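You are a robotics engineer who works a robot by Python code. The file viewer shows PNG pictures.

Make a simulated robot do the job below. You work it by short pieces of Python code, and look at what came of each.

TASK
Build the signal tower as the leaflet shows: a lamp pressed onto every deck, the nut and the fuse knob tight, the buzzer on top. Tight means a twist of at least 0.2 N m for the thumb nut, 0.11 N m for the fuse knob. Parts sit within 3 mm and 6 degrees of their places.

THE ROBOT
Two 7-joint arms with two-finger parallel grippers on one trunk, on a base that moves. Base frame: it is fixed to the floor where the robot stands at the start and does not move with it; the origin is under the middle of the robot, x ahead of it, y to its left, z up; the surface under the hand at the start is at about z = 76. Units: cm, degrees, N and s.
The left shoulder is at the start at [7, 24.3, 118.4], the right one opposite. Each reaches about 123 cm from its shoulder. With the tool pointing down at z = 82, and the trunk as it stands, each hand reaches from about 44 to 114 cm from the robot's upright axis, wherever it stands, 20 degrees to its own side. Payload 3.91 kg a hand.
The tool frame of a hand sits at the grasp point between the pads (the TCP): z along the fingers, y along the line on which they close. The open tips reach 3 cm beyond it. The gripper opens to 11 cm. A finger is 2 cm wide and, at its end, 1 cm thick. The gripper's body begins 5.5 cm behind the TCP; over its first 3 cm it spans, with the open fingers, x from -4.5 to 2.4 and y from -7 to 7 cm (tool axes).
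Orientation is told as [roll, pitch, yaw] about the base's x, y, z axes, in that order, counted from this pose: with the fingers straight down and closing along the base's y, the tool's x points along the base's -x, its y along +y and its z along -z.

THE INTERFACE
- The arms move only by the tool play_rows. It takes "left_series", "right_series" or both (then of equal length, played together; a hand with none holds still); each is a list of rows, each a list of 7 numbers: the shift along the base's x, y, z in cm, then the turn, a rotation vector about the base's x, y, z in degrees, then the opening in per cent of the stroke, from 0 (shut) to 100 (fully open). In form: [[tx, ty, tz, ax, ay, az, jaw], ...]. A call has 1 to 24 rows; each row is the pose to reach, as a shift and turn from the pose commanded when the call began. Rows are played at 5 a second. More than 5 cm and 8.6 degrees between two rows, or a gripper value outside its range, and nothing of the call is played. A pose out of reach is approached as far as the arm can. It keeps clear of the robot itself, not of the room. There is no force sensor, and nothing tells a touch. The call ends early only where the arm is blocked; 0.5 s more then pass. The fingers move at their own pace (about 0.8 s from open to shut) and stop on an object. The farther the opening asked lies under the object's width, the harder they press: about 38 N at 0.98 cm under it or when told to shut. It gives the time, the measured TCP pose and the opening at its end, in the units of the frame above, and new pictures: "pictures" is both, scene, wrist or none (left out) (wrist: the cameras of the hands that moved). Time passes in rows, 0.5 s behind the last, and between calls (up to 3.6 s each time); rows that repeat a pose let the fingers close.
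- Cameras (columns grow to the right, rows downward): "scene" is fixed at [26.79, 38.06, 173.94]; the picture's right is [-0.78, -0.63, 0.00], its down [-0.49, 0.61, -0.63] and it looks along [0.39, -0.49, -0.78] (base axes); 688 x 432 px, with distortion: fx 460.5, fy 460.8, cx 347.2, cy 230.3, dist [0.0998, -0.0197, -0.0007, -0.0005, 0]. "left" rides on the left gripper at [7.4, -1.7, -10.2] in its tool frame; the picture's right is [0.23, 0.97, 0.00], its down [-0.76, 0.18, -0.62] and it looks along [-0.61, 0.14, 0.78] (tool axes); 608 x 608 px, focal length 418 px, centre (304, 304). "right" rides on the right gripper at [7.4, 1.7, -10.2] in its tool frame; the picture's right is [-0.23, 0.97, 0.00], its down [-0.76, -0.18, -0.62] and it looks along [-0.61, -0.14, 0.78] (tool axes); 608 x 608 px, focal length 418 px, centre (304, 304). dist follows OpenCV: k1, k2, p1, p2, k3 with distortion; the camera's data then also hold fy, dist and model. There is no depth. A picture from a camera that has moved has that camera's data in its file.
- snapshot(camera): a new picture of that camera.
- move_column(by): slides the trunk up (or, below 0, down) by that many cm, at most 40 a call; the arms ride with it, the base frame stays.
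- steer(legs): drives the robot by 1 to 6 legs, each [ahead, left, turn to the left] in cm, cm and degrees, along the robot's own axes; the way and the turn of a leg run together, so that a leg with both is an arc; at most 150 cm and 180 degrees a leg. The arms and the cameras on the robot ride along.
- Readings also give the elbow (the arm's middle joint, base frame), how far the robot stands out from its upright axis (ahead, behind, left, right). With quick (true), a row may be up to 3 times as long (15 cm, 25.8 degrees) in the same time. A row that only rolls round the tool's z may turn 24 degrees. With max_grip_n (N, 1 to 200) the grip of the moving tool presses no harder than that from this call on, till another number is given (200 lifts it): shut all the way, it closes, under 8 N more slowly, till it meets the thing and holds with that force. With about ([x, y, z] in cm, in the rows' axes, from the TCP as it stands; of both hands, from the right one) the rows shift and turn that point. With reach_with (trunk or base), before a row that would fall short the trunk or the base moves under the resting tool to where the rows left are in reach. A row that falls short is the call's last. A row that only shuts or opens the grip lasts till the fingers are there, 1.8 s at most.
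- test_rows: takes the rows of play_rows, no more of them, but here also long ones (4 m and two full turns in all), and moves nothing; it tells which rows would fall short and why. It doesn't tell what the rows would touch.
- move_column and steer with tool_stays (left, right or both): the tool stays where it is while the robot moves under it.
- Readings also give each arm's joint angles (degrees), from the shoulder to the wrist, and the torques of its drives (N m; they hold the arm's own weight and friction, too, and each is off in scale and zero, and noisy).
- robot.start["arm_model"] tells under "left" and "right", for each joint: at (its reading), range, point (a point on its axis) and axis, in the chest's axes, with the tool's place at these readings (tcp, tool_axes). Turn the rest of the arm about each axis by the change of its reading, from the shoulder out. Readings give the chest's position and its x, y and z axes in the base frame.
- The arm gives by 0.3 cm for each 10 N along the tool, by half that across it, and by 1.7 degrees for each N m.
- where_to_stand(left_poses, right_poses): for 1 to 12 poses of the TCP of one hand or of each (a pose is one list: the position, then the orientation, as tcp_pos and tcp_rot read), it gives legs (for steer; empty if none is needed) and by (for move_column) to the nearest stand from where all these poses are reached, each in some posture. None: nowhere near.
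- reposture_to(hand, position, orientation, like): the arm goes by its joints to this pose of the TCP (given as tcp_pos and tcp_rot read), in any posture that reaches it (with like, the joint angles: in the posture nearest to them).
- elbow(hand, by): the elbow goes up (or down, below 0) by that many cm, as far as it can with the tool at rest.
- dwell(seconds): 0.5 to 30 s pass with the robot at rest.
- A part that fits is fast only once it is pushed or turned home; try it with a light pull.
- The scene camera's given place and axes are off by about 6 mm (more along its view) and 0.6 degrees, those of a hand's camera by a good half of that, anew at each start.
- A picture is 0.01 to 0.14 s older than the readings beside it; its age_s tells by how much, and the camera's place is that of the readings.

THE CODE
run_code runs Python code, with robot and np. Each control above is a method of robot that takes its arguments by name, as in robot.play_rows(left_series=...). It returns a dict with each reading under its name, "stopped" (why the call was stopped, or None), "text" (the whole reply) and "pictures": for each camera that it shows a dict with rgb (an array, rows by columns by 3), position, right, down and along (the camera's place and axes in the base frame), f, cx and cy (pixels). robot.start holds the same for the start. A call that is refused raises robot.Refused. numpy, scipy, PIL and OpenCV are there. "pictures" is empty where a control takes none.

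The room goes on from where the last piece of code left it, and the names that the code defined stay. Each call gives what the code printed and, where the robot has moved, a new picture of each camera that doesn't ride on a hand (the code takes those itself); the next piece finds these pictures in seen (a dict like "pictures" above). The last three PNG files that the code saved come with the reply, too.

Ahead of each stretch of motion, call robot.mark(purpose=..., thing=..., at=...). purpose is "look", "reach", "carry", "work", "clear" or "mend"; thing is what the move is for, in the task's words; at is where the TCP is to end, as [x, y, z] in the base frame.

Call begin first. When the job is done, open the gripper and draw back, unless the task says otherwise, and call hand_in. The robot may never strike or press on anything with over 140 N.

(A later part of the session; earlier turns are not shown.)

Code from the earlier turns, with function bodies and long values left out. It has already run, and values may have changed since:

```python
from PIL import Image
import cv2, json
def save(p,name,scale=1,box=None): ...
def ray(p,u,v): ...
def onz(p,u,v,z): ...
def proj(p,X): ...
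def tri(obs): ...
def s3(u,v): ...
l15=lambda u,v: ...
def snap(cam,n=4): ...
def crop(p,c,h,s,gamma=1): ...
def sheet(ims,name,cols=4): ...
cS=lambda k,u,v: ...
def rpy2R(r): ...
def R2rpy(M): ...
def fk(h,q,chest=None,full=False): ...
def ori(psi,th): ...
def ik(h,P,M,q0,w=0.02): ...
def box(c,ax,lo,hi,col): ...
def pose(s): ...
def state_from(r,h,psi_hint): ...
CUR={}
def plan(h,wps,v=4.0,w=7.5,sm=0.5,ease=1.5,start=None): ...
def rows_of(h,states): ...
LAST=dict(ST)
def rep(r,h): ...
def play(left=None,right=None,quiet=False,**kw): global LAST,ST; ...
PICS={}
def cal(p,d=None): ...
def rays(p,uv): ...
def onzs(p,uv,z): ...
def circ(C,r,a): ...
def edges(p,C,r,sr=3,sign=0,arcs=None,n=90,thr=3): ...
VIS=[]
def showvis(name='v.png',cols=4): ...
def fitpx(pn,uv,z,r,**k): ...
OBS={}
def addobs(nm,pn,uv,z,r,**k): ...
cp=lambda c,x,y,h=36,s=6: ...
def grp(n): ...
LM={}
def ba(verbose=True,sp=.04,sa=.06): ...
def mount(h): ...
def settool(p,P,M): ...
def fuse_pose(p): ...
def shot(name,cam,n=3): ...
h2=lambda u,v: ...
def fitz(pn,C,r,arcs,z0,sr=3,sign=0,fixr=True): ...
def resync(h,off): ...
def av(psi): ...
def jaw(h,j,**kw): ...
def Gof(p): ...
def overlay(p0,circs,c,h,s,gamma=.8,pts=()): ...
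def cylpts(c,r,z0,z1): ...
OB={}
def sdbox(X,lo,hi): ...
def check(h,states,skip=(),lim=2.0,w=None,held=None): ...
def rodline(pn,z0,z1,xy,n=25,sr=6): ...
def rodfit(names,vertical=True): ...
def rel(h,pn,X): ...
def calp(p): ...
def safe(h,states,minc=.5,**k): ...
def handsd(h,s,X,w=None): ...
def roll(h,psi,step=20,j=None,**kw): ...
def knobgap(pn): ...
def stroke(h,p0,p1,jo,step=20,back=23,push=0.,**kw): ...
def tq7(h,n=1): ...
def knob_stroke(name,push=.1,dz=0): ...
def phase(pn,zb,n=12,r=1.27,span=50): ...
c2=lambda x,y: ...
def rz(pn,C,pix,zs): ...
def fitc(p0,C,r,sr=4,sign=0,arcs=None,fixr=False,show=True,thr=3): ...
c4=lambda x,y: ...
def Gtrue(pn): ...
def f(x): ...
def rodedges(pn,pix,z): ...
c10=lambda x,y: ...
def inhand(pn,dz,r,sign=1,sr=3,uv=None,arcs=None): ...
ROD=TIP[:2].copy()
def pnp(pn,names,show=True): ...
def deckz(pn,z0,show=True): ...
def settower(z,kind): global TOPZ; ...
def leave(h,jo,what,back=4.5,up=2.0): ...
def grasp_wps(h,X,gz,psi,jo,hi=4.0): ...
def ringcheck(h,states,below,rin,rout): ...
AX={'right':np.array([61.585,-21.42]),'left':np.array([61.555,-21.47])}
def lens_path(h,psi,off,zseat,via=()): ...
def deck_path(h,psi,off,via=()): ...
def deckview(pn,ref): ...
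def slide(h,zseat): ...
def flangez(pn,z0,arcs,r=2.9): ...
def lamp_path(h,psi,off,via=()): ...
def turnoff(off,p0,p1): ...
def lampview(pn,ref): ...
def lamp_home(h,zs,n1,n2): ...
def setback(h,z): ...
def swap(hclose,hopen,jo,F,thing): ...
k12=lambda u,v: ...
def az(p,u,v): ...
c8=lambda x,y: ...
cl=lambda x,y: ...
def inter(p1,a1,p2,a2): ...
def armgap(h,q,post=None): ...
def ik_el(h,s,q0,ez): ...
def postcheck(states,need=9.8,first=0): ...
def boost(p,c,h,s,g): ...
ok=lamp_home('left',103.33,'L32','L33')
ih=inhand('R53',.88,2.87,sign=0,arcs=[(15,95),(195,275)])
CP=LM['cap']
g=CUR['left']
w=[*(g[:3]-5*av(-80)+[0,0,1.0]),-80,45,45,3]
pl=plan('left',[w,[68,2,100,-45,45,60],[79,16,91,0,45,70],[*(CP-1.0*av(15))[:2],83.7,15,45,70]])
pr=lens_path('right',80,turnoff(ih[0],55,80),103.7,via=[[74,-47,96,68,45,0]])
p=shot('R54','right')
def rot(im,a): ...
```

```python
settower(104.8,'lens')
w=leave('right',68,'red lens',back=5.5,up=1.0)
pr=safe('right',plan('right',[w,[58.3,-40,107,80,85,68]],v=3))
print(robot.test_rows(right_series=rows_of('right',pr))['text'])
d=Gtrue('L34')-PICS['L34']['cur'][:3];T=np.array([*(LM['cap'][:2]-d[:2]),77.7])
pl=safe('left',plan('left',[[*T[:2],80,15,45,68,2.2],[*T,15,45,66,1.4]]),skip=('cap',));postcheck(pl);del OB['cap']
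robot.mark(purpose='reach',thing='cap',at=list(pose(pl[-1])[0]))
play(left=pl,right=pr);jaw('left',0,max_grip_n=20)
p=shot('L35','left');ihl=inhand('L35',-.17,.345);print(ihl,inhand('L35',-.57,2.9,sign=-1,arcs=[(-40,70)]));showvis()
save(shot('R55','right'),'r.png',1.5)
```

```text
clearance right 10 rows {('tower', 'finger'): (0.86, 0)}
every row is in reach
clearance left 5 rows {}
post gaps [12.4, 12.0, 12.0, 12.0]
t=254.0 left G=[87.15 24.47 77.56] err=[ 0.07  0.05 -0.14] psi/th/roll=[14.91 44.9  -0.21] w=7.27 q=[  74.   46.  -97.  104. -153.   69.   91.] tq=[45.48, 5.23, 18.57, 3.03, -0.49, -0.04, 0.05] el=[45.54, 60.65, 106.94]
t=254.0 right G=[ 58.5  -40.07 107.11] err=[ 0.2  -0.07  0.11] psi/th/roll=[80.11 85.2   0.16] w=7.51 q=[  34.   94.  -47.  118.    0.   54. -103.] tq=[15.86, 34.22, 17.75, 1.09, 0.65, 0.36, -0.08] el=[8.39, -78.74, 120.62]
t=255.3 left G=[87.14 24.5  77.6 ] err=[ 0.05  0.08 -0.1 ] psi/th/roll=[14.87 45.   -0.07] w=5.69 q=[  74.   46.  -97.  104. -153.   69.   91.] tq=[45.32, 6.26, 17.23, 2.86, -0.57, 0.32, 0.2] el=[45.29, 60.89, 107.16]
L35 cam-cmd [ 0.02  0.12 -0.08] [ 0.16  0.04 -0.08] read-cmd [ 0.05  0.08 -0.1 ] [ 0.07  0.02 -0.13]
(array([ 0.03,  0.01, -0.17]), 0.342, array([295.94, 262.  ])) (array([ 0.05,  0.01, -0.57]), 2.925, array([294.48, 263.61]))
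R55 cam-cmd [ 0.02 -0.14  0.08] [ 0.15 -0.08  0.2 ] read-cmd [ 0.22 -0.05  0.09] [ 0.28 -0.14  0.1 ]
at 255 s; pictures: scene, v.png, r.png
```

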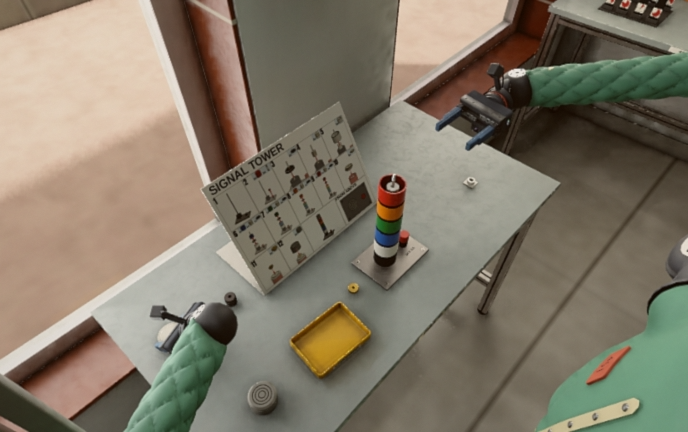

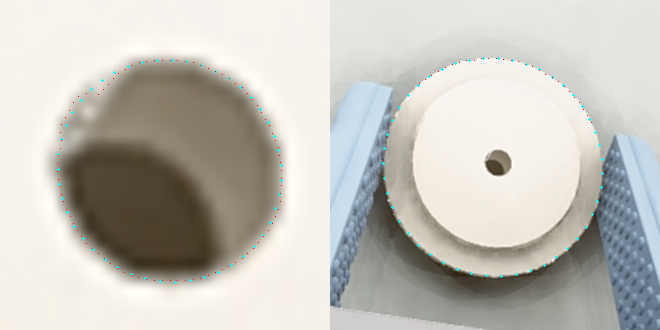

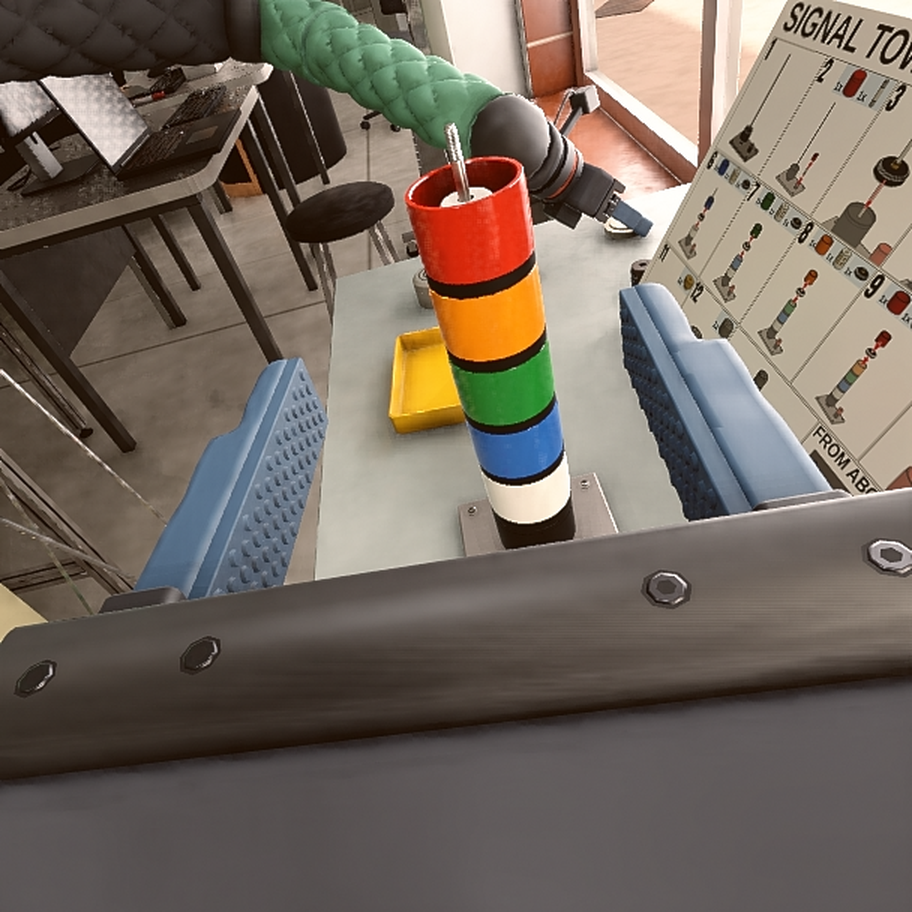

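```python
g=CUR['left'];T=AX['left']-turnoff(ihl[0],15,-80)[:2];a=av(-80)[:2]
wp=[[*g[:2],g[2]+4.5,15,45,0,2.5],[78,14,94,0,45,0],[67,0,104,-45,45,0],[*(T-7.5*a),109.3,-80,45,0],[*(T-2.5*a),110.4,-80,45,0,2.6],[*T,109.85,-80,45,0,1.4],[*T,109.45,-80,45,0,.3],[*T,108.55,-80,45,0,.35]]
pl=safe('left',plan('left',wp,sm=.35),w=5.8,held=(2.9,1.62,0));ringcheck('left',[s for s in pl if np.linalg.norm(s[:2]-T)>.3],1.77,0,2.9);postcheck(pl)
robot.mark(purpose='carry',thing='cap',at=list(pose([*ROD,106.1,-80,45])[0]))
play(left=pl)
p=shot('L36','left');a=inhand('L36',-.17,.345);VIS.clear();print(a,a[2]-ihl[2])
sheet([crop(p,a[2],22,10,.7),crop(shot('R56','right'),(305,85),55,4,.9)],'a.png',2)
```

```text
clearance left 27 rows {}
ring gap 0.79
post gaps [12.0, 12.6, 15.0, 17.2, 18.9, 19.9, 20.2, 19.2, 17.2, 15.0, 13.5, 13.3, 13.3, 13.3, 13.3]
t=261.4 left G=[ 61.62 -21.33 108.3 ] err=[ 0.07  0.12 -0.25] psi/th/roll=[-79.93  44.9   -0.07] w=5.69 q=[ 96.  25. -90. 118. -98.  46.  19.] tq=[47.18, 0.13, 18.09, -1.49, 0.04, -0.62, 0.23] el=[57.44, 43.68, 123.95]
L36 cam-cmd [ 0.21  0.05 -0.09] [ 0.16 -0.19 -0.05] read-cmd [ 0.07  0.12 -0.24] [ 0.11 -0.05  0.07]
(array([ 0.01, -0.01, -0.17]), 0.354, array([295.57, 262.41])) [-0.37  0.41]
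R56 cam-cmd [ 0.01 -0.14  0.08] [ 0.14 -0.07  0.19] read-cmd [ 0.24 -0.1  -0.  ] [ 0.18 -0.13  0.  ]
at 261 s; pictures: scene, a.png
```

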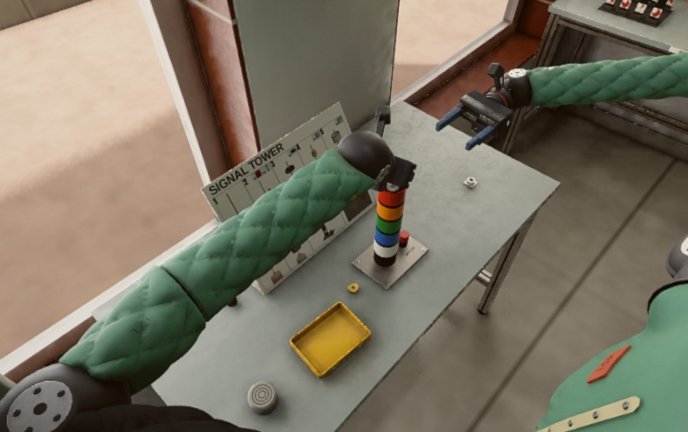

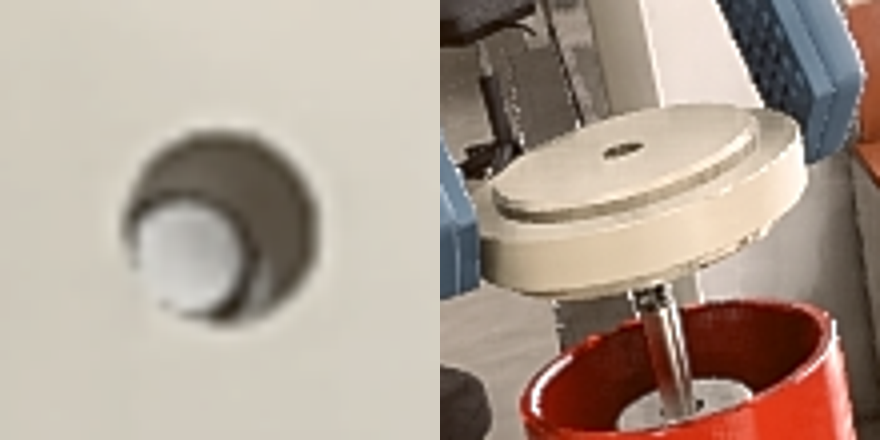

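```python
g=CUR['left'];play(left=plan('left',[[*g[:2],106.25,-80,45,0,.6]],ease=1))
p=shot('L37','left');print(inhand('L37',-.57,2.9,sign=0,arcs=[(-130,-30)]));VIS.clear()
settower(105.9,'lens')
w=leave('left',68,'cap',back=5.5,up=1.0)
im1=crop(shot('R57','right'),(305,105),55,5,.9)
N=LM['nut']
# facets of the nut
pc=cal(PICS['L19']);Cn,rn,_=fitc(PICS['L19'],N-[0,0,.05],1.3,sr=4,arcs=[(-200,-60)],show=False);E=edges(pc,Cn,rn,3,0,[(-215,-60)],n=360);W=onzs(pc,E,Cn[2])[:,:2]-Cn[:2];an=np.arctan2(W[:,1],W[:,0]);rr=np.linalg.norm(W,axis=1)
for n in(10,12,14,16):
    A=np.stack([np.ones_like(an),np.cos(an),np.sin(an),np.cos(n*an),np.sin(n*an)],1);c=np.linalg.lstsq(A,rr,rcond=None)[0];print(n,c[0].round(2),np.hypot(*c[3:]).round(3),(np.degrees(np.arctan2(c[4],c[3]))/n).round(1))
pl=plan('left',[w,[62,-8.5,99,-45,30,50],[N[0],N[1]+.3,83,10,0,42]],w=7.5);check('left',pl,lim=3);postcheck(pl)
print(robot.test_rows(left_series=rows_of('left',pl))['text']);im1.save('a.png')
```

```text
t=262.7 left G=[ 61.59 -21.34 106.1 ] err=[ 0.04  0.11 -0.15] psi/th/roll=[-79.86  44.9   -0.14] w=5.69 q=[  95.   25.  -91.  119. -100.   45.   19.] tq=[46.96, -2.12, 15.33, 1.37, 0.03, -0.32, -0.09] el=[57.64, 43.73, 122.61]
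L37 cam-cmd [ 0.09  0.01 -0.22] [ 0.05 -0.03 -0.07] read-cmd [ 0.04  0.11 -0.14] [ 0.12 -0.12  0.14]
(array([ 0.02, -0.03, -0.57]), 2.931, array([294.1 , 264.03]))
R57 cam-cmd [ 0.01 -0.12  0.08] [ 0.14 -0.07  0.2 ] read-cmd [ 0.25 -0.08 -0.  ] [ 0.18 -0.13  0.  ]
10 1.24 0.001 17.5
12 1.24 0.024 -12.0
14 1.24 0.007 -10.7
16 1.24 0.006 -5.2
clearance left 18 rows {('tower', 'finger'): (0.83, 0), ('tower', 'body'): (2.56, 17)}
post gaps [13.5, 14.9, 15.5, 15.6, 15.1, 13.7, 13.3, 13.5, 13.8, 13.9]
every row is in reach
at 264 s; pictures: scene, a.png
```

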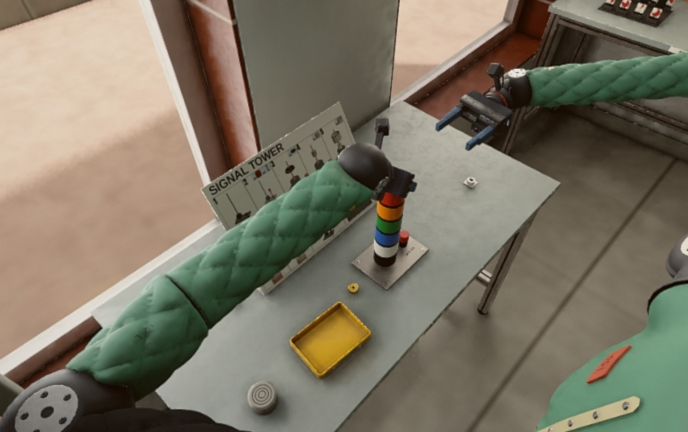

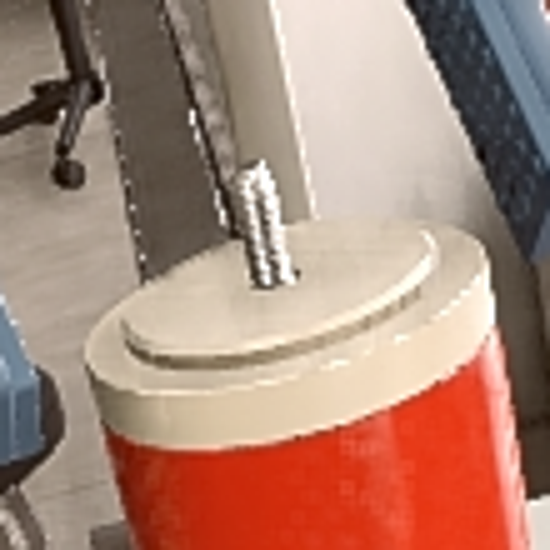

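```python
T=N[:2]-[.06,.04]
pl=plan('left',[w,[62,-8.5,99,-40,30,50],[T[0],T[1]+.3,85,25,0,42],[*T,81.5,33,0,40,2.5]],w=7.8);safe('left',pl);postcheck(pl)
robot.mark(purpose='reach',thing='thumb nut',at=[T[0],T[1],79.3])
play(left=pl);p=shot('L38','left')
addobs('nut','L38',proj(cal(p),N)[0],77.41,.3,sr=3,sign=1)
Nn=onz(cal(p),*OBS[('nut','L38')],77.41);print(Nn,rel('left','L38',Nn))
showvis();crop(p,proj(cal(p),N)[0],45,8,.8).save('a.png')
```

```text
clearance left 20 rows {('tower', 'finger'): (0.83, 0)}
post gaps [13.5, 14.9, 15.4, 15.4, 14.8, 13.5, 13.3, 13.5, 13.7, 14.0, 14.1]
t=268.0 left G=[62.73 -9.99 81.4 ] err=[ 0.06  0.12 -0.1 ] psi/th/roll=[32.7  0.  -0.3] w=4.41 q=[  82.   20.  -98.  109. -101.   82.  123.] tq=[48.38, -1.07, 16.54, 4.06, 0.28, 0.04, -0.05] el=[58.39, 40.0, 110.61]
L38 cam-cmd [ 0.22  0.06 -0.04] [ 0.21  0.14 -0.4 ] read-cmd [ 0.06  0.11 -0.1 ] [ 0.25  0.16 -0.3 ]
nut L38 [ 62.88 -10.14  77.41] 0.337 [300.78 212.04]
[ 62.88 -10.14  77.41] [ 62.74 -10.24  77.48]
at 268 s; pictures: scene, v.png, a.png
```

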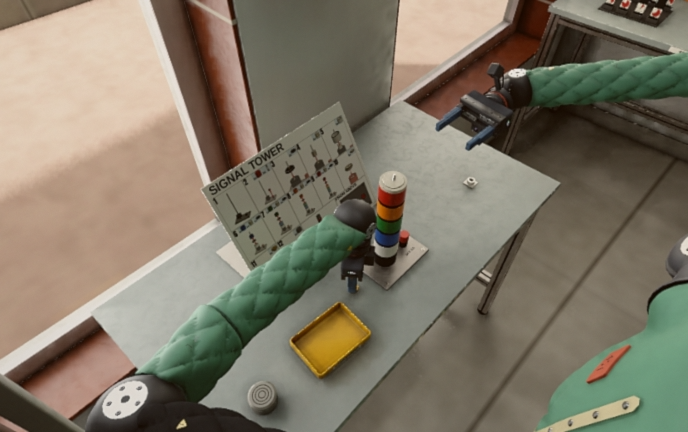

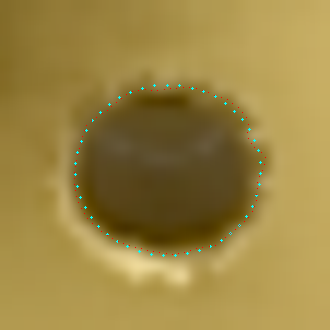

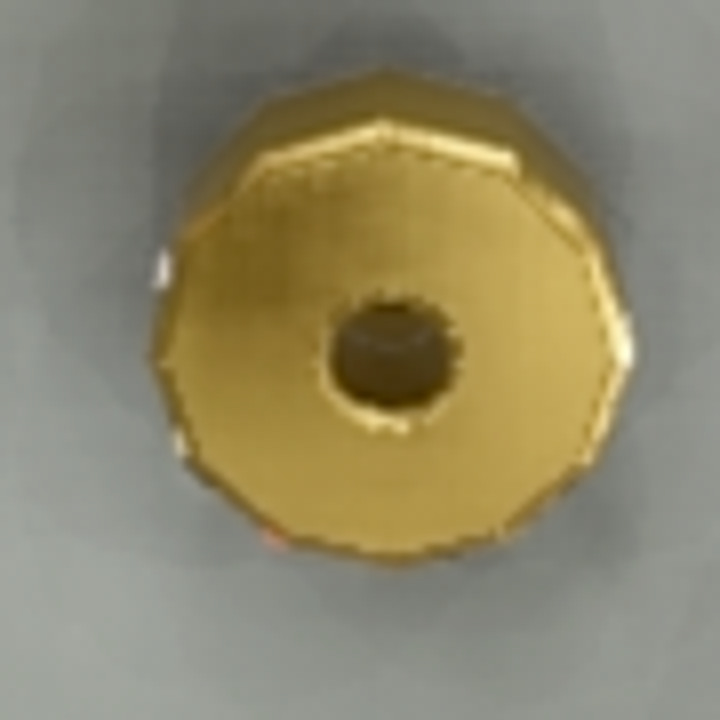

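```python
T=np.array([62.74,-10.22]);del OB['nut']
play(left=safe('left',plan('left',[[*T,77.53,33,0,36,1.6]])),quiet=True);jaw('left',0,max_grip_n=15)
shot('L39','left');a=inhand('L39',-.04,.33);print(a);VIS.clear()
robot.mark(purpose='carry',thing='thumb nut',at=[ROD[0],ROD[1],110.6])
E_=ROD-2.0*av(70+13)[:2]
pl=plan('left',[[T[0],T[1]+.3,83,33,0,0,2.5],[62.5,-10.5,106,55,0,0],[62,-16,110.3,66,0,0,3],[*ROD,109.9,70,0,0,2]],sm=.6);safe('left',pl,w=2.5,held=(1.3,1.5,0));postcheck(pl)
ringcheck('left',pl,1.6,0,1.3)
print(robot.test_rows(left_series=rows_of('left',pl))['text'])
```

```text
clearance left 4 rows {}
t=270.7 left G=[ 62.86 -10.09  77.34] err=[ 0.12  0.13 -0.19] psi/th/roll=[33.2 -0.  -0.1] w=2.46 q=[  80.   20. -100.  108. -104.   80.  123.] tq=[48.92, -2.66, 18.3, 5.63, 0.03, 0.37, -0.01] el=[58.07, 39.42, 108.35]
L39 cam-cmd [ 0.13  0.22 -0.19] [0.24 0.24 0.18] read-cmd [ 0.12  0.13 -0.19] [0.08 0.05 0.2 ]
(array([-0.1 , -0.08, -0.04]), 0.32, array([296. , 264.2]))
clearance left 15 rows {('rod', 'finger'): (1.76, 13)}
post gaps [14.6, 13.9, 13.6, 13.6, 14.2, 16.1, 18.9, 20.8, 20.8]
ring gap 0.96
every row is in reach
at 271 s; pictures: scene
```

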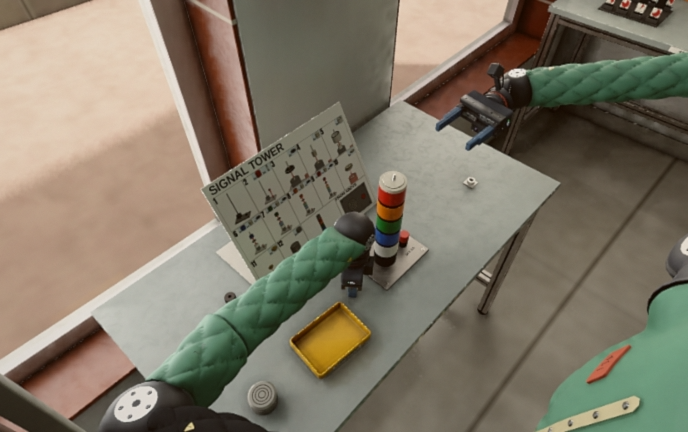

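```python
pl=plan('left',[[T[0],T[1]+.3,83,33,0,0,2.5],[62.5,-10.5,106,50,0,0],[62,-16,110.1,58,0,0,3],[61.56,-21.52,109.6,62,0,0,2]],sm=.6);safe('left',pl,w=2.5,held=(1.3,1.5,0));ringcheck('left',pl,1.55,0,1.3)
play(left=pl);p=shot('L40','left');G=Gof(p)
print('hole',inhand('L40',.07,.32),'rim',inhand('L40',.02,1.24,sign=0,arcs=[(190,320)]))
print('cap flange',inhand('L40',105.5-G[2],2.92,sign=0,sr=5,arcs=[(20,130)]),'boss',inhand('L40',105.9-G[2],2.2,sign=0,sr=5,arcs=[(30,120)]))
showvis()
sheet([crop(p,(298,230),80,4,.8),crop(shot('R58','right'),(300,70),50,6.4,.9)],'a.png',2)
```

```text
clearance left 15 rows {('rod', 'finger'): (1.44, 13)}
ring gap 0.71
t=274.1 left G=[ 61.49 -21.41 109.42] err=[-0.07  0.11 -0.18] psi/th/roll=[62.1  0.2 -0.1] w=2.46 q=[ 99.   9. -85. 102. -81.  94. 156.] tq=[49.8, 0.96, 18.21, -1.98, 0.13, 0.15, 0.1] el=[60.22, 28.9, 126.9]
L40 cam-cmd [-0.01  0.15 -0.18] [ 0.18 -0.18 -0.03] read-cmd [-0.07  0.1  -0.18] [ 0.22 -0.01  0.1 ]
hole (array([-0.01, -0.05,  0.07]), 0.329, array([296.56, 264.2 ])) rim (array([-0.06, -0.06,  0.02]), 1.243, array([295.26, 263.91]))
cap flange (array([ 0.25,  0.32, -3.92]), 2.753, array([300.77, 204.31])) boss (array([ 0.19,  0.1 , -3.52]), 2.186, array([300.81, 213.42]))
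R58 cam-cmd [-0.   -0.11  0.09] [ 0.13 -0.07  0.21] read-cmd [0.24 0.02 0.01] [ 0.18 -0.13  0.1 ]
at 274 s; pictures: scene, v.png, a.png
```

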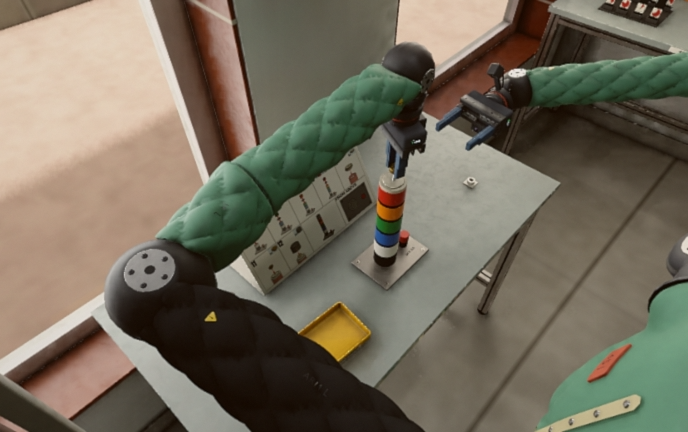

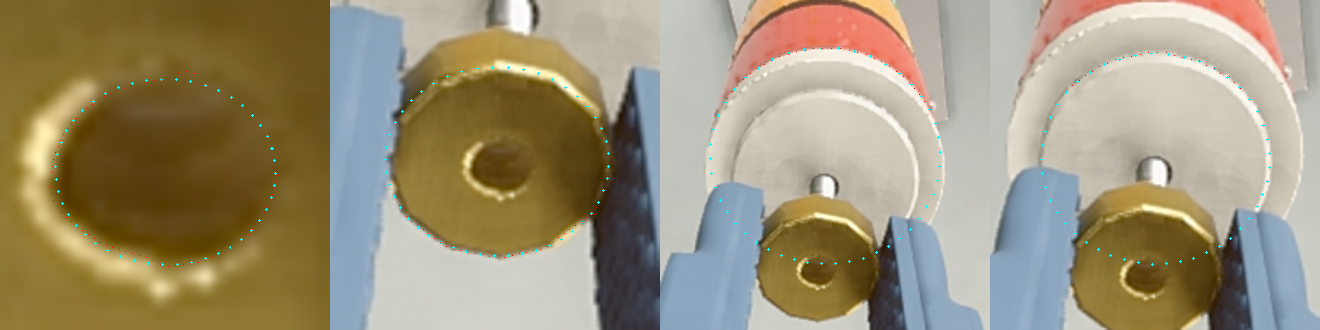

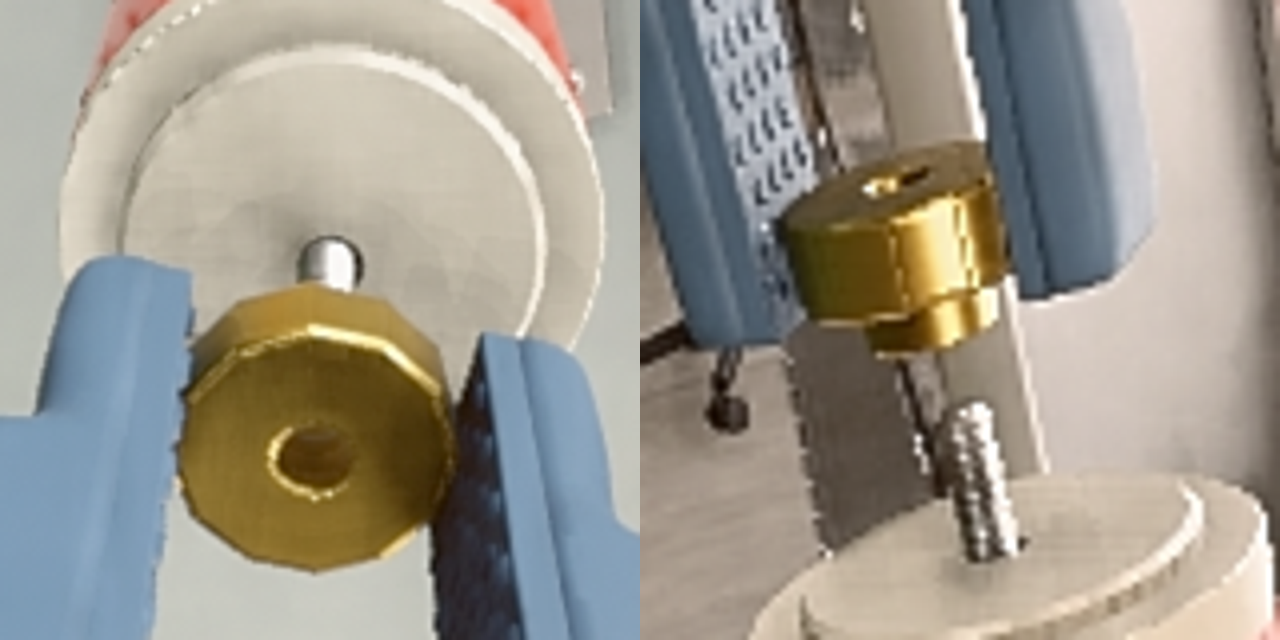

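```python
Lc,Rc=cal(PICS['L40']),cal(PICS['R58']);cL=lambda x,y:cp((298,230),x,y,80,4);cR=lambda x,y:cp((300,70),x-640,y,50,6.4)
Xn,e1=tri([(Lc,*cL(314,457)),(Rc,*cR(897,182))]);Xc,e2=tri([(Lc,*cL(330,267)),(Rc,*cR(995,547))]);print(Xn,e1,Xc,e2,'rod-nut',Xc-Xn,'nut-G',Xn-G)
def zon(pc,uv,xy):
    d=ray(pc,*uv);t=(np.array(xy)-pc['position'][:2])@d[:2]/(d[:2]@d[:2]);return pc['position']+t*d
print('tip',zon(Rc,cR(970,407),Xc[:2]),'nut bottom front',zon(Rc,cR(935,352),Xn[:2]-.7*av(85)[:2]),'wide bottom front',zon(Rc,cR(915,318),Xn[:2]-1.25*av(85)[:2]))
```

```text
[ 61.47 -21.44 109.45] [array([-0.5,  0.1]), array([ 0.3, -0. ])] [ 61.64 -21.43 105.84] [array([ 0., -0.]), array([-0.,  0.])] rod-nut [ 0.17  0.01 -3.61] nut-G [-0.05 -0.05  0.03]
tip [ 61.69 -21.44 107.27] nut bottom front [ 61.38 -22.13 108.05] wide bottom front [ 61.2  -22.66 108.53]
at 274 s; pictures: none, as the robot has not moved
```

```python
NT=np.array([61.71,-21.52])
play(left=plan('left',[[*NT,109.2,62,0,0,.4],[*NT,108.45,62,0,0,.3]],sm=.2,ease=.7))
def nutview(i):
    p=shot(f'L{i}','left');q=shot(f'R{i+20}','right');return [crop(p,(298,240),60,4,.8),crop(q,(300,80),40,6,.9)]
sheet(nutview(41),'a.png',2);print(inhand('L41',.07,.32));VIS.clear()
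```

```text
t=275.4 left G=[ 61.6  -21.48 108.36] err=[-0.11  0.04 -0.09] psi/th/roll=[62.1  0.2 -0.2] w=2.46 q=[ 98.   9. -86. 102. -82.  93. 156.] tq=[50.32, 1.79, 18.22, -3.15, -0.48, 0.29, 0.3] el=[60.49, 28.84, 126.17]
L41 cam-cmd [ 0.04  0.02 -0.21] [ 0.18 -0.03 -0.07] read-cmd [-0.11  0.03 -0.09] [0.27 0.08 0.1 ]
R61 cam-cmd [-0.03 -0.13  0.09] [ 0.13 -0.09  0.2 ] read-cmd [0.22 0.   0.01] [ 0.18 -0.14  0.1 ]
(array([-0.03, -0.06,  0.07]), 0.32, array([296.11, 264.41]))
at 275 s; pictures: scene, a.png
```

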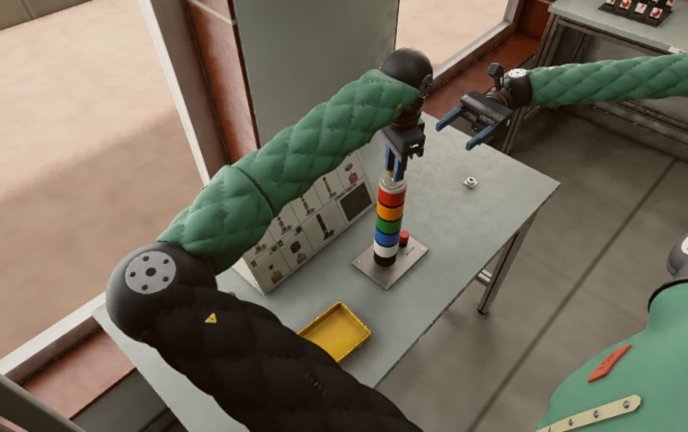

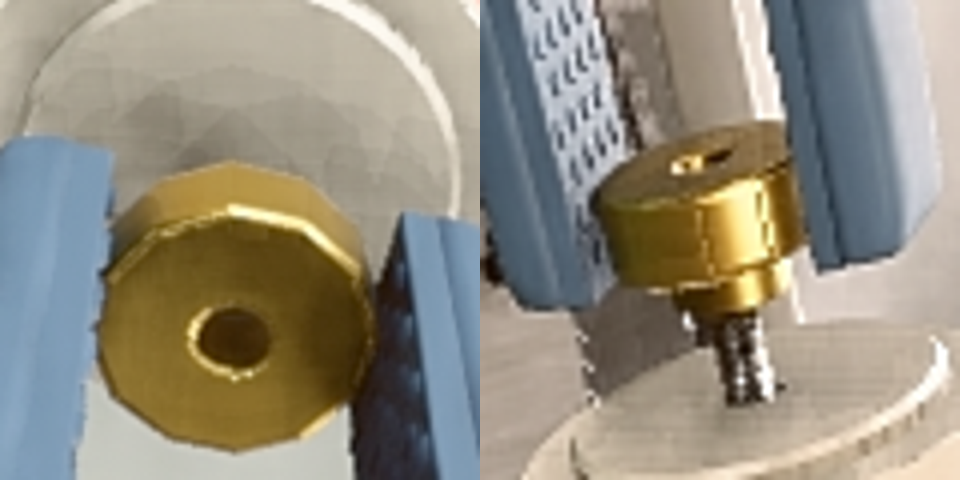

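```python
cR2=lambda x,y:cp((300,80),x-480,y,40,6);print('nut top',zon(cal(PICS['R58']),cR2(703,160),Xc[:2]))
play(left=plan('left',[[*NT,108.1,62,0,0,.2]],ease=.5))
sheet(nutview(42),'a.png',2)
def shiftpx(a,b,box):
    A=PICS[a]['rgb'].mean(2).astype(np.float32);B=PICS[b]['rgb'].mean(2).astype(np.float32);u0,v0,u1,v1=box
    A=cv2.resize(A,None,fx=4,fy=4,interpolation=cv2.INTER_CUBIC);B=cv2.resize(B,None,fx=4,fy=4,interpolation=cv2.INTER_CUBIC)
    m=cv2.matchTemplate(B[4*(v0-12):4*(v1+22),4*(u0-8):4*(u1+8)],A[4*v0:4*v1,4*u0:4*u1],cv2.TM_CCOEFF_NORMED);j,i=np.unravel_index(m.argmax(),m.shape);return i/4-8,j/4-12,round(float(m.max()),2)
print(shiftpx('R61','R62',(285,62,312,92)))
```

```text
nut top [ 61.65 -21.43 108.33]
t=276.3 left G=[ 61.58 -21.35 108.14] err=[-0.13  0.17  0.04] psi/th/roll=[62.2  0.2 -0.2] w=2.46 q=[ 98.   9. -86. 102. -82.  93. 156.] tq=[50.85, 0.29, 18.64, -3.89, -0.37, 0.03, 0.15] el=[60.68, 28.92, 125.99]
L42 cam-cmd [ 0.01  0.11 -0.13] [0.32 0.04 0.03] read-cmd [-0.13  0.16  0.04] [0.27 0.08 0.2 ]
R62 cam-cmd [-0.01 -0.13  0.08] [ 0.14 -0.08  0.2 ] read-cmd [ 0.24  0.01 -0.  ] [ 0.18 -0.14  0.  ]
(np.float64(0.75), np.float64(5.0), 0.94)
at 276 s; pictures: scene, a.png
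```

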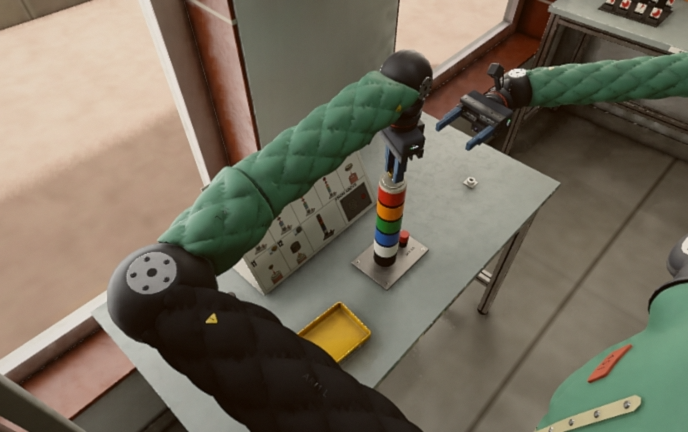

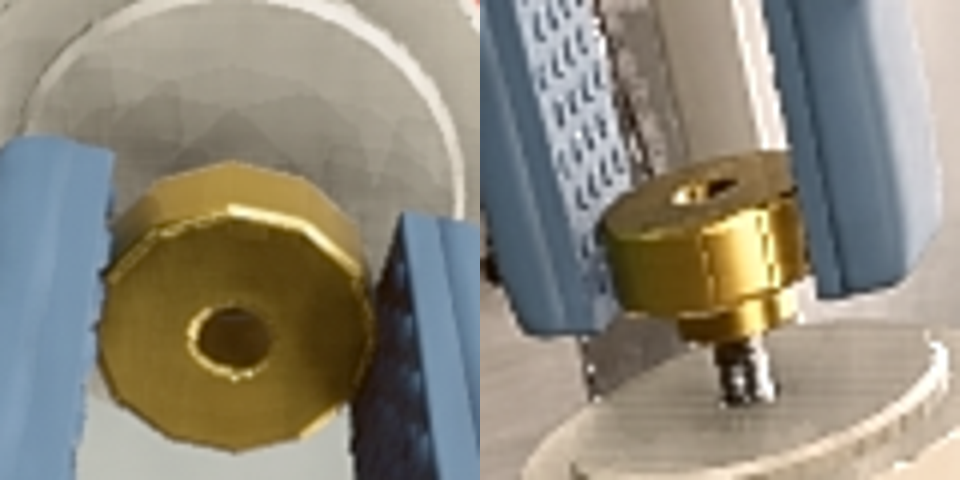

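```python
play(left=plan('left',[[*NT,107.75,62,0,0,.2]],ease=.5))
sheet(nutview(43),'a.png',2);print(shiftpx('R61','R63',(285,62,312,92)))
```

```text
t=277.1 left G=[ 61.66 -21.41 107.59] err=[-0.05  0.11 -0.16] psi/th/roll=[62.1  0.2 -0.3] w=2.47 q=[ 98.   9. -86. 102. -82.  93. 156.] tq=[48.69, 2.95, 15.84, -5.32, -0.55, 0.13, 0.07] el=[60.41, 29.05, 125.76]
L43 cam-cmd [ 0.08  0.11 -0.18] [0.25 0.1  0.05] read-cmd [-0.04  0.1  -0.16] [0.32 0.17 0.1 ]
R63 cam-cmd [ 0.   -0.12  0.08] [ 0.14 -0.07  0.2 ] read-cmd [ 0.25  0.01 -0.  ] [ 0.18 -0.13  0.  ]
(np.float64(1.0), np.float64(11.0), 0.93)
at 277 s; pictures: scene, a.png
```

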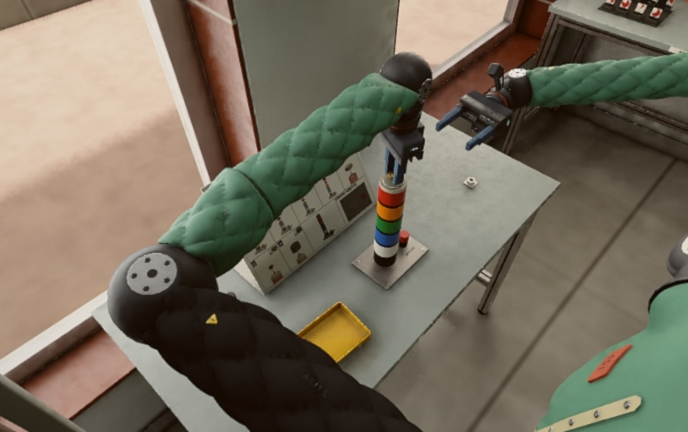

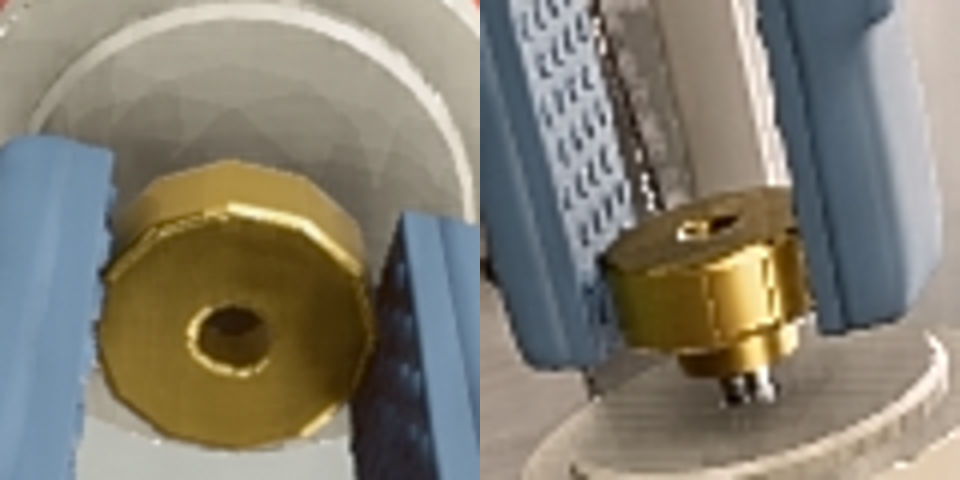

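```python
robot.mark(purpose='work',thing='thumb nut',at=[NT[0],NT[1],109.3])
NT=np.array([61.69,-21.54])
play(left=plan('left',[[*NT,107.47,62,0,0,.2]],ease=.5))
ims=nutview(44);print(shiftpx('R61','R64',(285,62,312,92)))
pl=roll('left',-238,step=20);print(len(pl),robot.test_rows(left_series=rows_of('left',pl))['text'])
for s in pl:
    d=min(v.min() for v in handsd('left',s,np.array([pose(CUR['right'])[0]+pose(CUR['right'])[1]@[0,y,3] for y in(-5,-4,4,5)])).values());assert d>3
play(left=pl)
ims+=nutview(45);sheet(ims,'a.png',2);print(shiftpx('R61','R65',(285,62,312,92)))
```

```text
t=277.6 left G=[ 61.67 -21.41 107.59] err=[-0.02  0.13  0.12] psi/th/roll=[62.1  0.2 -0.2] w=2.46 q=[ 98.   9. -86. 102. -82.  93. 156.] tq=[44.6, -1.16, 13.86, -3.15, -0.45, -0.18, 0.07] el=[60.41, 29.05, 125.76]
L44 cam-cmd [0.1  0.14 0.1 ] [0.23 0.02 0.04] read-cmd [-0.02  0.12  0.12] [0.27 0.08 0.1 ]
R64 cam-cmd [-0.02 -0.13  0.1 ] [ 0.13 -0.09  0.2 ] read-cmd [0.24 0.01 0.02] [ 0.18 -0.14  0.2 ]
(np.float64(1.0), np.float64(11.25), 0.92)
16 left hand would fall short: row 10, 11, 12, 13, 14, 15, 16 (row 10: the arm would meet the robot's body; short by 0.0 cm and 113.0 degrees; another posture of the arm reaches the last pose; with reach_with the robot looks for a place from which the rows are in reach)
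t=281.3 left G=[ 61.68 -21.39 107.55] err=[-0.01  0.15  0.08] psi/th/roll=[-237.7    0.4   -0.2] w=2.46 q=[  93.    9.  -82.  102.  -85.   98. -143.] tq=[47.66, 1.56, 13.55, -2.04, -0.62, -0.1, 0.11] el=[61.0, 28.89, 122.67]
L45 cam-cmd [-0.02  0.03  0.02] [0.28 0.3  0.22] read-cmd [0.   0.14 0.08] [0.23 0.38 0.3 ]
R65 cam-cmd [-0.01 -0.16  0.05] [ 0.16 -0.07  0.2 ] read-cmd [ 0.24 -0.02 -0.02] [ 0.18 -0.12  0.1 ]
(np.float64(1.75), np.float64(11.75), 0.59)
at 281 s; pictures: scene, a.png
```

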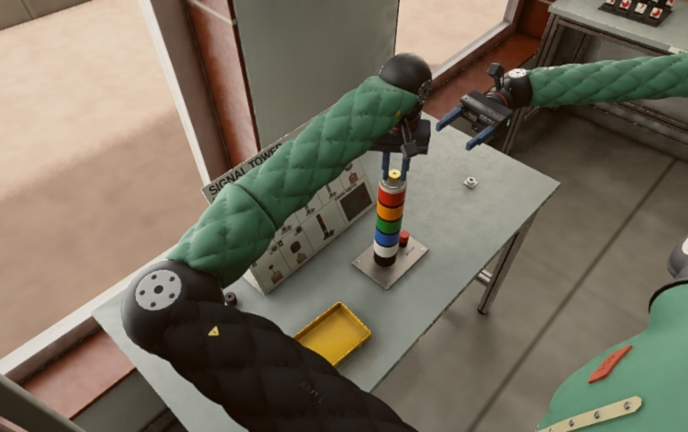

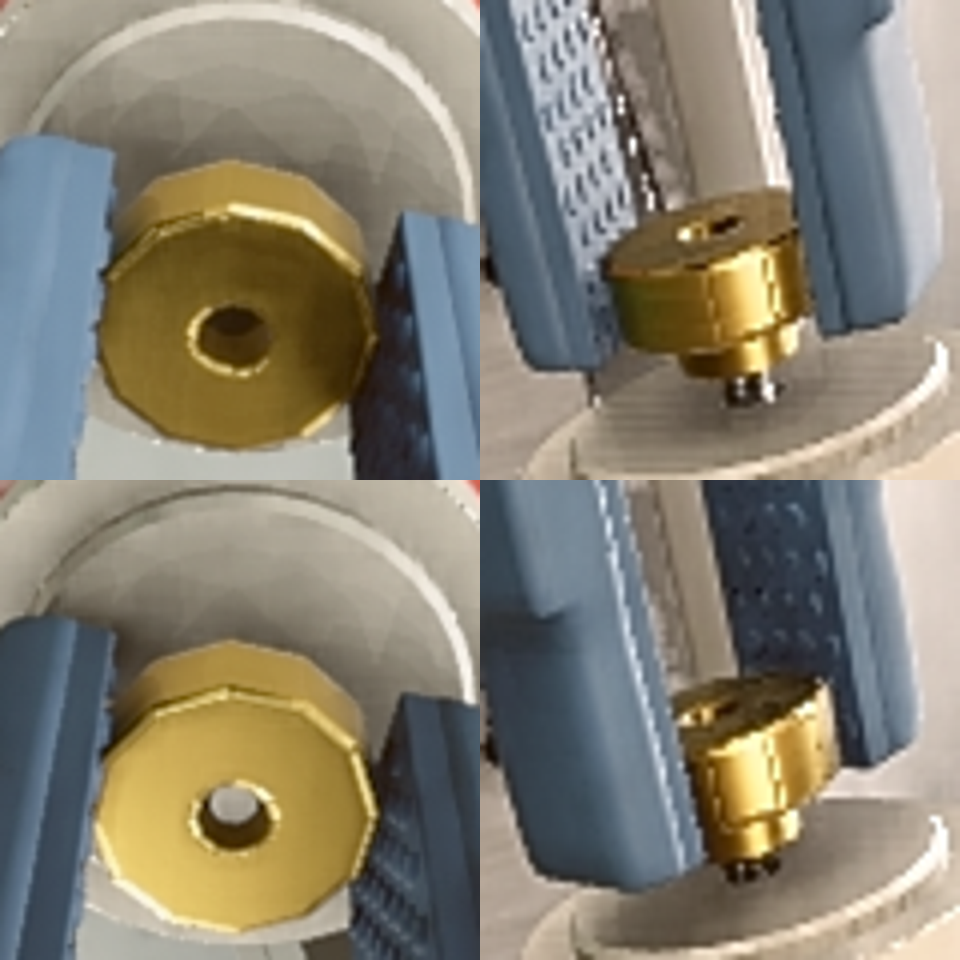

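```python
def nut_stroke(i,z=None,**kw):
    s=CUR['left'].copy();s[5]=36;st=[s.copy()]
    if z: s[2]=z;st.append(s.copy())
    keep=CUR['left'].copy();CUR['left']=s.copy();st+=roll('left',62,23);CUR['left']=keep
    s=st[-1].copy();s[5]=0;st.append(s)
    play(left=st,quiet=True,**kw);play(left=roll('left',-238,20))
    ims=nutview(i);p=PICS[f'L{i}']
    print('sink px',shiftpx('R65',f'R{i+20}',(298,84,314,103)),'phase',phase(f'L{i}',Gof(p)[2]-.9,r=1.22),'tq7',tq7('left'));return ims
print(phase('L45',Gof(PICS['L45'])[2]-.9,r=1.22),phase('L44',Gof(PICS['L44'])[2]-.9,r=1.22))
sheet(nut_stroke(46,z=107.6),'a.png',2)
```

```text
(13.0, 0.015) (12.5, 0.014)
t=290.3 left G=[ 61.71 -21.44 107.32] err=[ 0.02  0.1  -0.28] psi/th/roll=[-238.3    0.5   -0.3] w=2.46 q=[  93.    9.  -82.  102.  -85.   98. -144.] tq=[49.83, 3.9, 20.95, -2.94, -0.78, 0.41, 0.02] el=[60.82, 28.54, 121.76]
L46 cam-cmd [ 0.04  0.02 -0.22] [ 0.25  0.41 -0.36] read-cmd [ 0.04  0.09 -0.28] [ 0.27  0.52 -0.3 ]
R66 cam-cmd [ 0.   -0.15  0.06] [ 0.15 -0.07  0.2 ] read-cmd [ 0.25 -0.01 -0.01] [ 0.18 -0.13  0.  ]
sink px (np.float64(0.0), np.float64(1.25), 0.97) phase (13.1, 0.012) tq7 0.02
at 290 s; pictures: scene, a.png
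```

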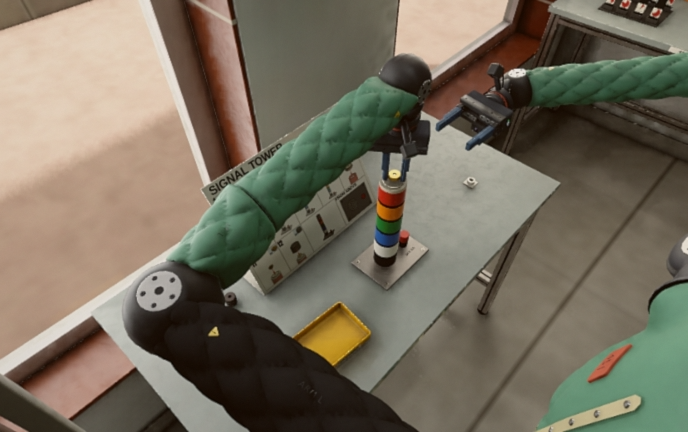

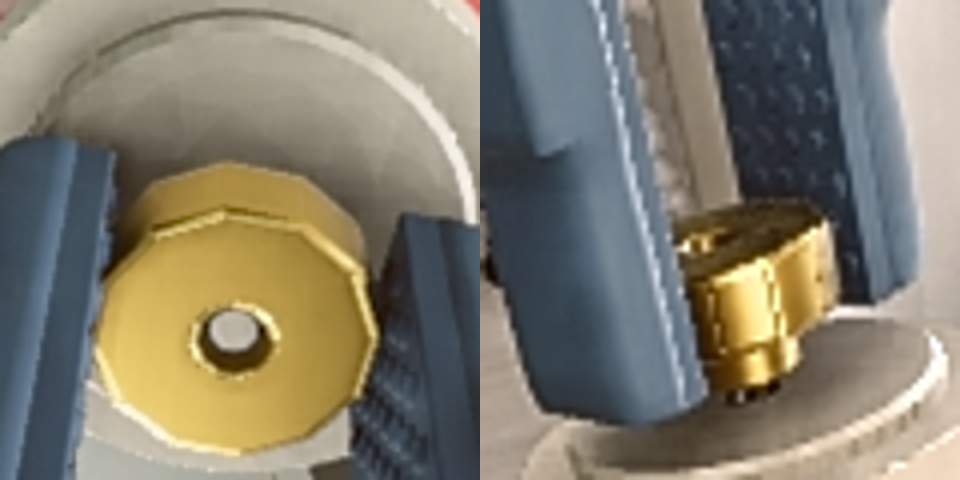

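```python
prev=1.25;ims=[]
for i in (47,48,49,50):
    ims+=nut_stroke(i,z=107.5 if i==47 else None)
    s=shiftpx('R65',f'R{i+20}',(298,84,314,103))[1];ph=phase(f'L{i}',Gof(PICS[f'L{i}'])[2]-.9,r=1.22)[0]
    if s-prev<.8 or abs(ph-13)>3.5 or tq7('left')<-.2: break
    prev=s
sheet(ims[-4:],'a.png',2)
```

```text
t=299.2 left G=[ 61.55 -21.35 107.29] err=[-0.14  0.19 -0.21] psi/th/roll=[-238.3    0.4   -0.2] w=2.46 q=[  93.    8.  -82.  102.  -85.   98. -144.] tq=[50.65, 0.9, 18.8, -4.9, -1.19, -0.25, 0.64] el=[60.78, 28.72, 121.67]
L47 cam-cmd [-0.1  -0.05 -0.31] [ 0.22  0.39 -0.36] read-cmd [-0.13  0.18 -0.21] [ 0.23  0.38 -0.3 ]
R67 cam-cmd [-0.01 -0.11  0.1 ] [ 0.14 -0.08  0.21] read-cmd [0.24 0.02 0.02] [ 0.18 -0.13  0.  ]
sink px (np.float64(0.75), np.float64(3.25), 0.96) phase (13.1, 0.012) tq7 0.64
t=307.9 left G=[ 61.66 -21.38 107.19] err=[-0.03  0.16 -0.31] psi/th/roll=[-238.3    0.4   -0.2] w=2.46 q=[  93.    9.  -82.  102.  -85.   98. -144.] tq=[50.52, 0.95, 18.96, -3.33, -1.48, -0.27, 0.34] el=[60.75, 28.83, 121.73]
L48 cam-cmd [-0.12 -0.03 -0.35] [ 0.23  0.37 -0.48] read-cmd [-0.02  0.15 -0.31] [ 0.23  0.38 -0.3 ]
R68 cam-cmd [-0.01 -0.1   0.1 ] [ 0.14 -0.08  0.2 ] read-cmd [0.23 0.04 0.02] [ 0.28 -0.14  0.2 ]
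sink px (np.float64(1.0), np.float64(4.75), 0.93) phase (13.5, 0.012) tq7 0.34
t=316.4 left G=[ 61.59 -21.4  107.17] err=[-0.1   0.14 -0.33] psi/th/roll=[-238.1    0.2   -0.2] w=2.46 q=[  92.    9.  -81.  103.  -86.   98. -144.] tq=[51.32, 2.96, 21.18, -1.72, -1.16, -0.12, 0.14] el=[60.95, 29.03, 121.36]
L49 cam-cmd [-0.03  0.08 -0.25] [-0.01  0.32 -0.24] read-cmd [-0.09  0.14 -0.33] [ 0.06  0.28 -0.1 ]
R69 cam-cmd [ 0.   -0.14  0.09] [ 0.15 -0.07  0.19] read-cmd [0.25 0.   0.01] [ 0.18 -0.11  0.3 ]
sink px (np.float64(1.0), np.float64(5.75), 0.93) phase (13.9, 0.013) tq7 0.14
t=325.2 left G=[ 61.6  -21.48 107.36] err=[-0.09  0.06 -0.14] psi/th/roll=[-238.4    0.    -0.4] w=2.48 q=[  93.    9.  -81.  103.  -86.   98. -144.] tq=[50.41, 3.78, 16.66, -3.09, -0.55, 0.6, -0.02] el=[60.76, 28.95, 121.73]
L50 cam-cmd [ 0.02 -0.01 -0.08] [-0.12  0.29 -0.27] read-cmd [-0.08  0.07 -0.14] [-0.21  0.34 -0.4 ]
R70 cam-cmd [0.01 0.06 0.11] [ 0.2  -0.17  0.07] read-cmd [0.21 0.   0.03] [ 0.18 -0.13  0.1 ]
sink px (np.float64(1.25), np.float64(6.0), 0.93) phase (26.8, 0.026) tq7 -0.02
at 325 s; pictures: scene, a.png
```

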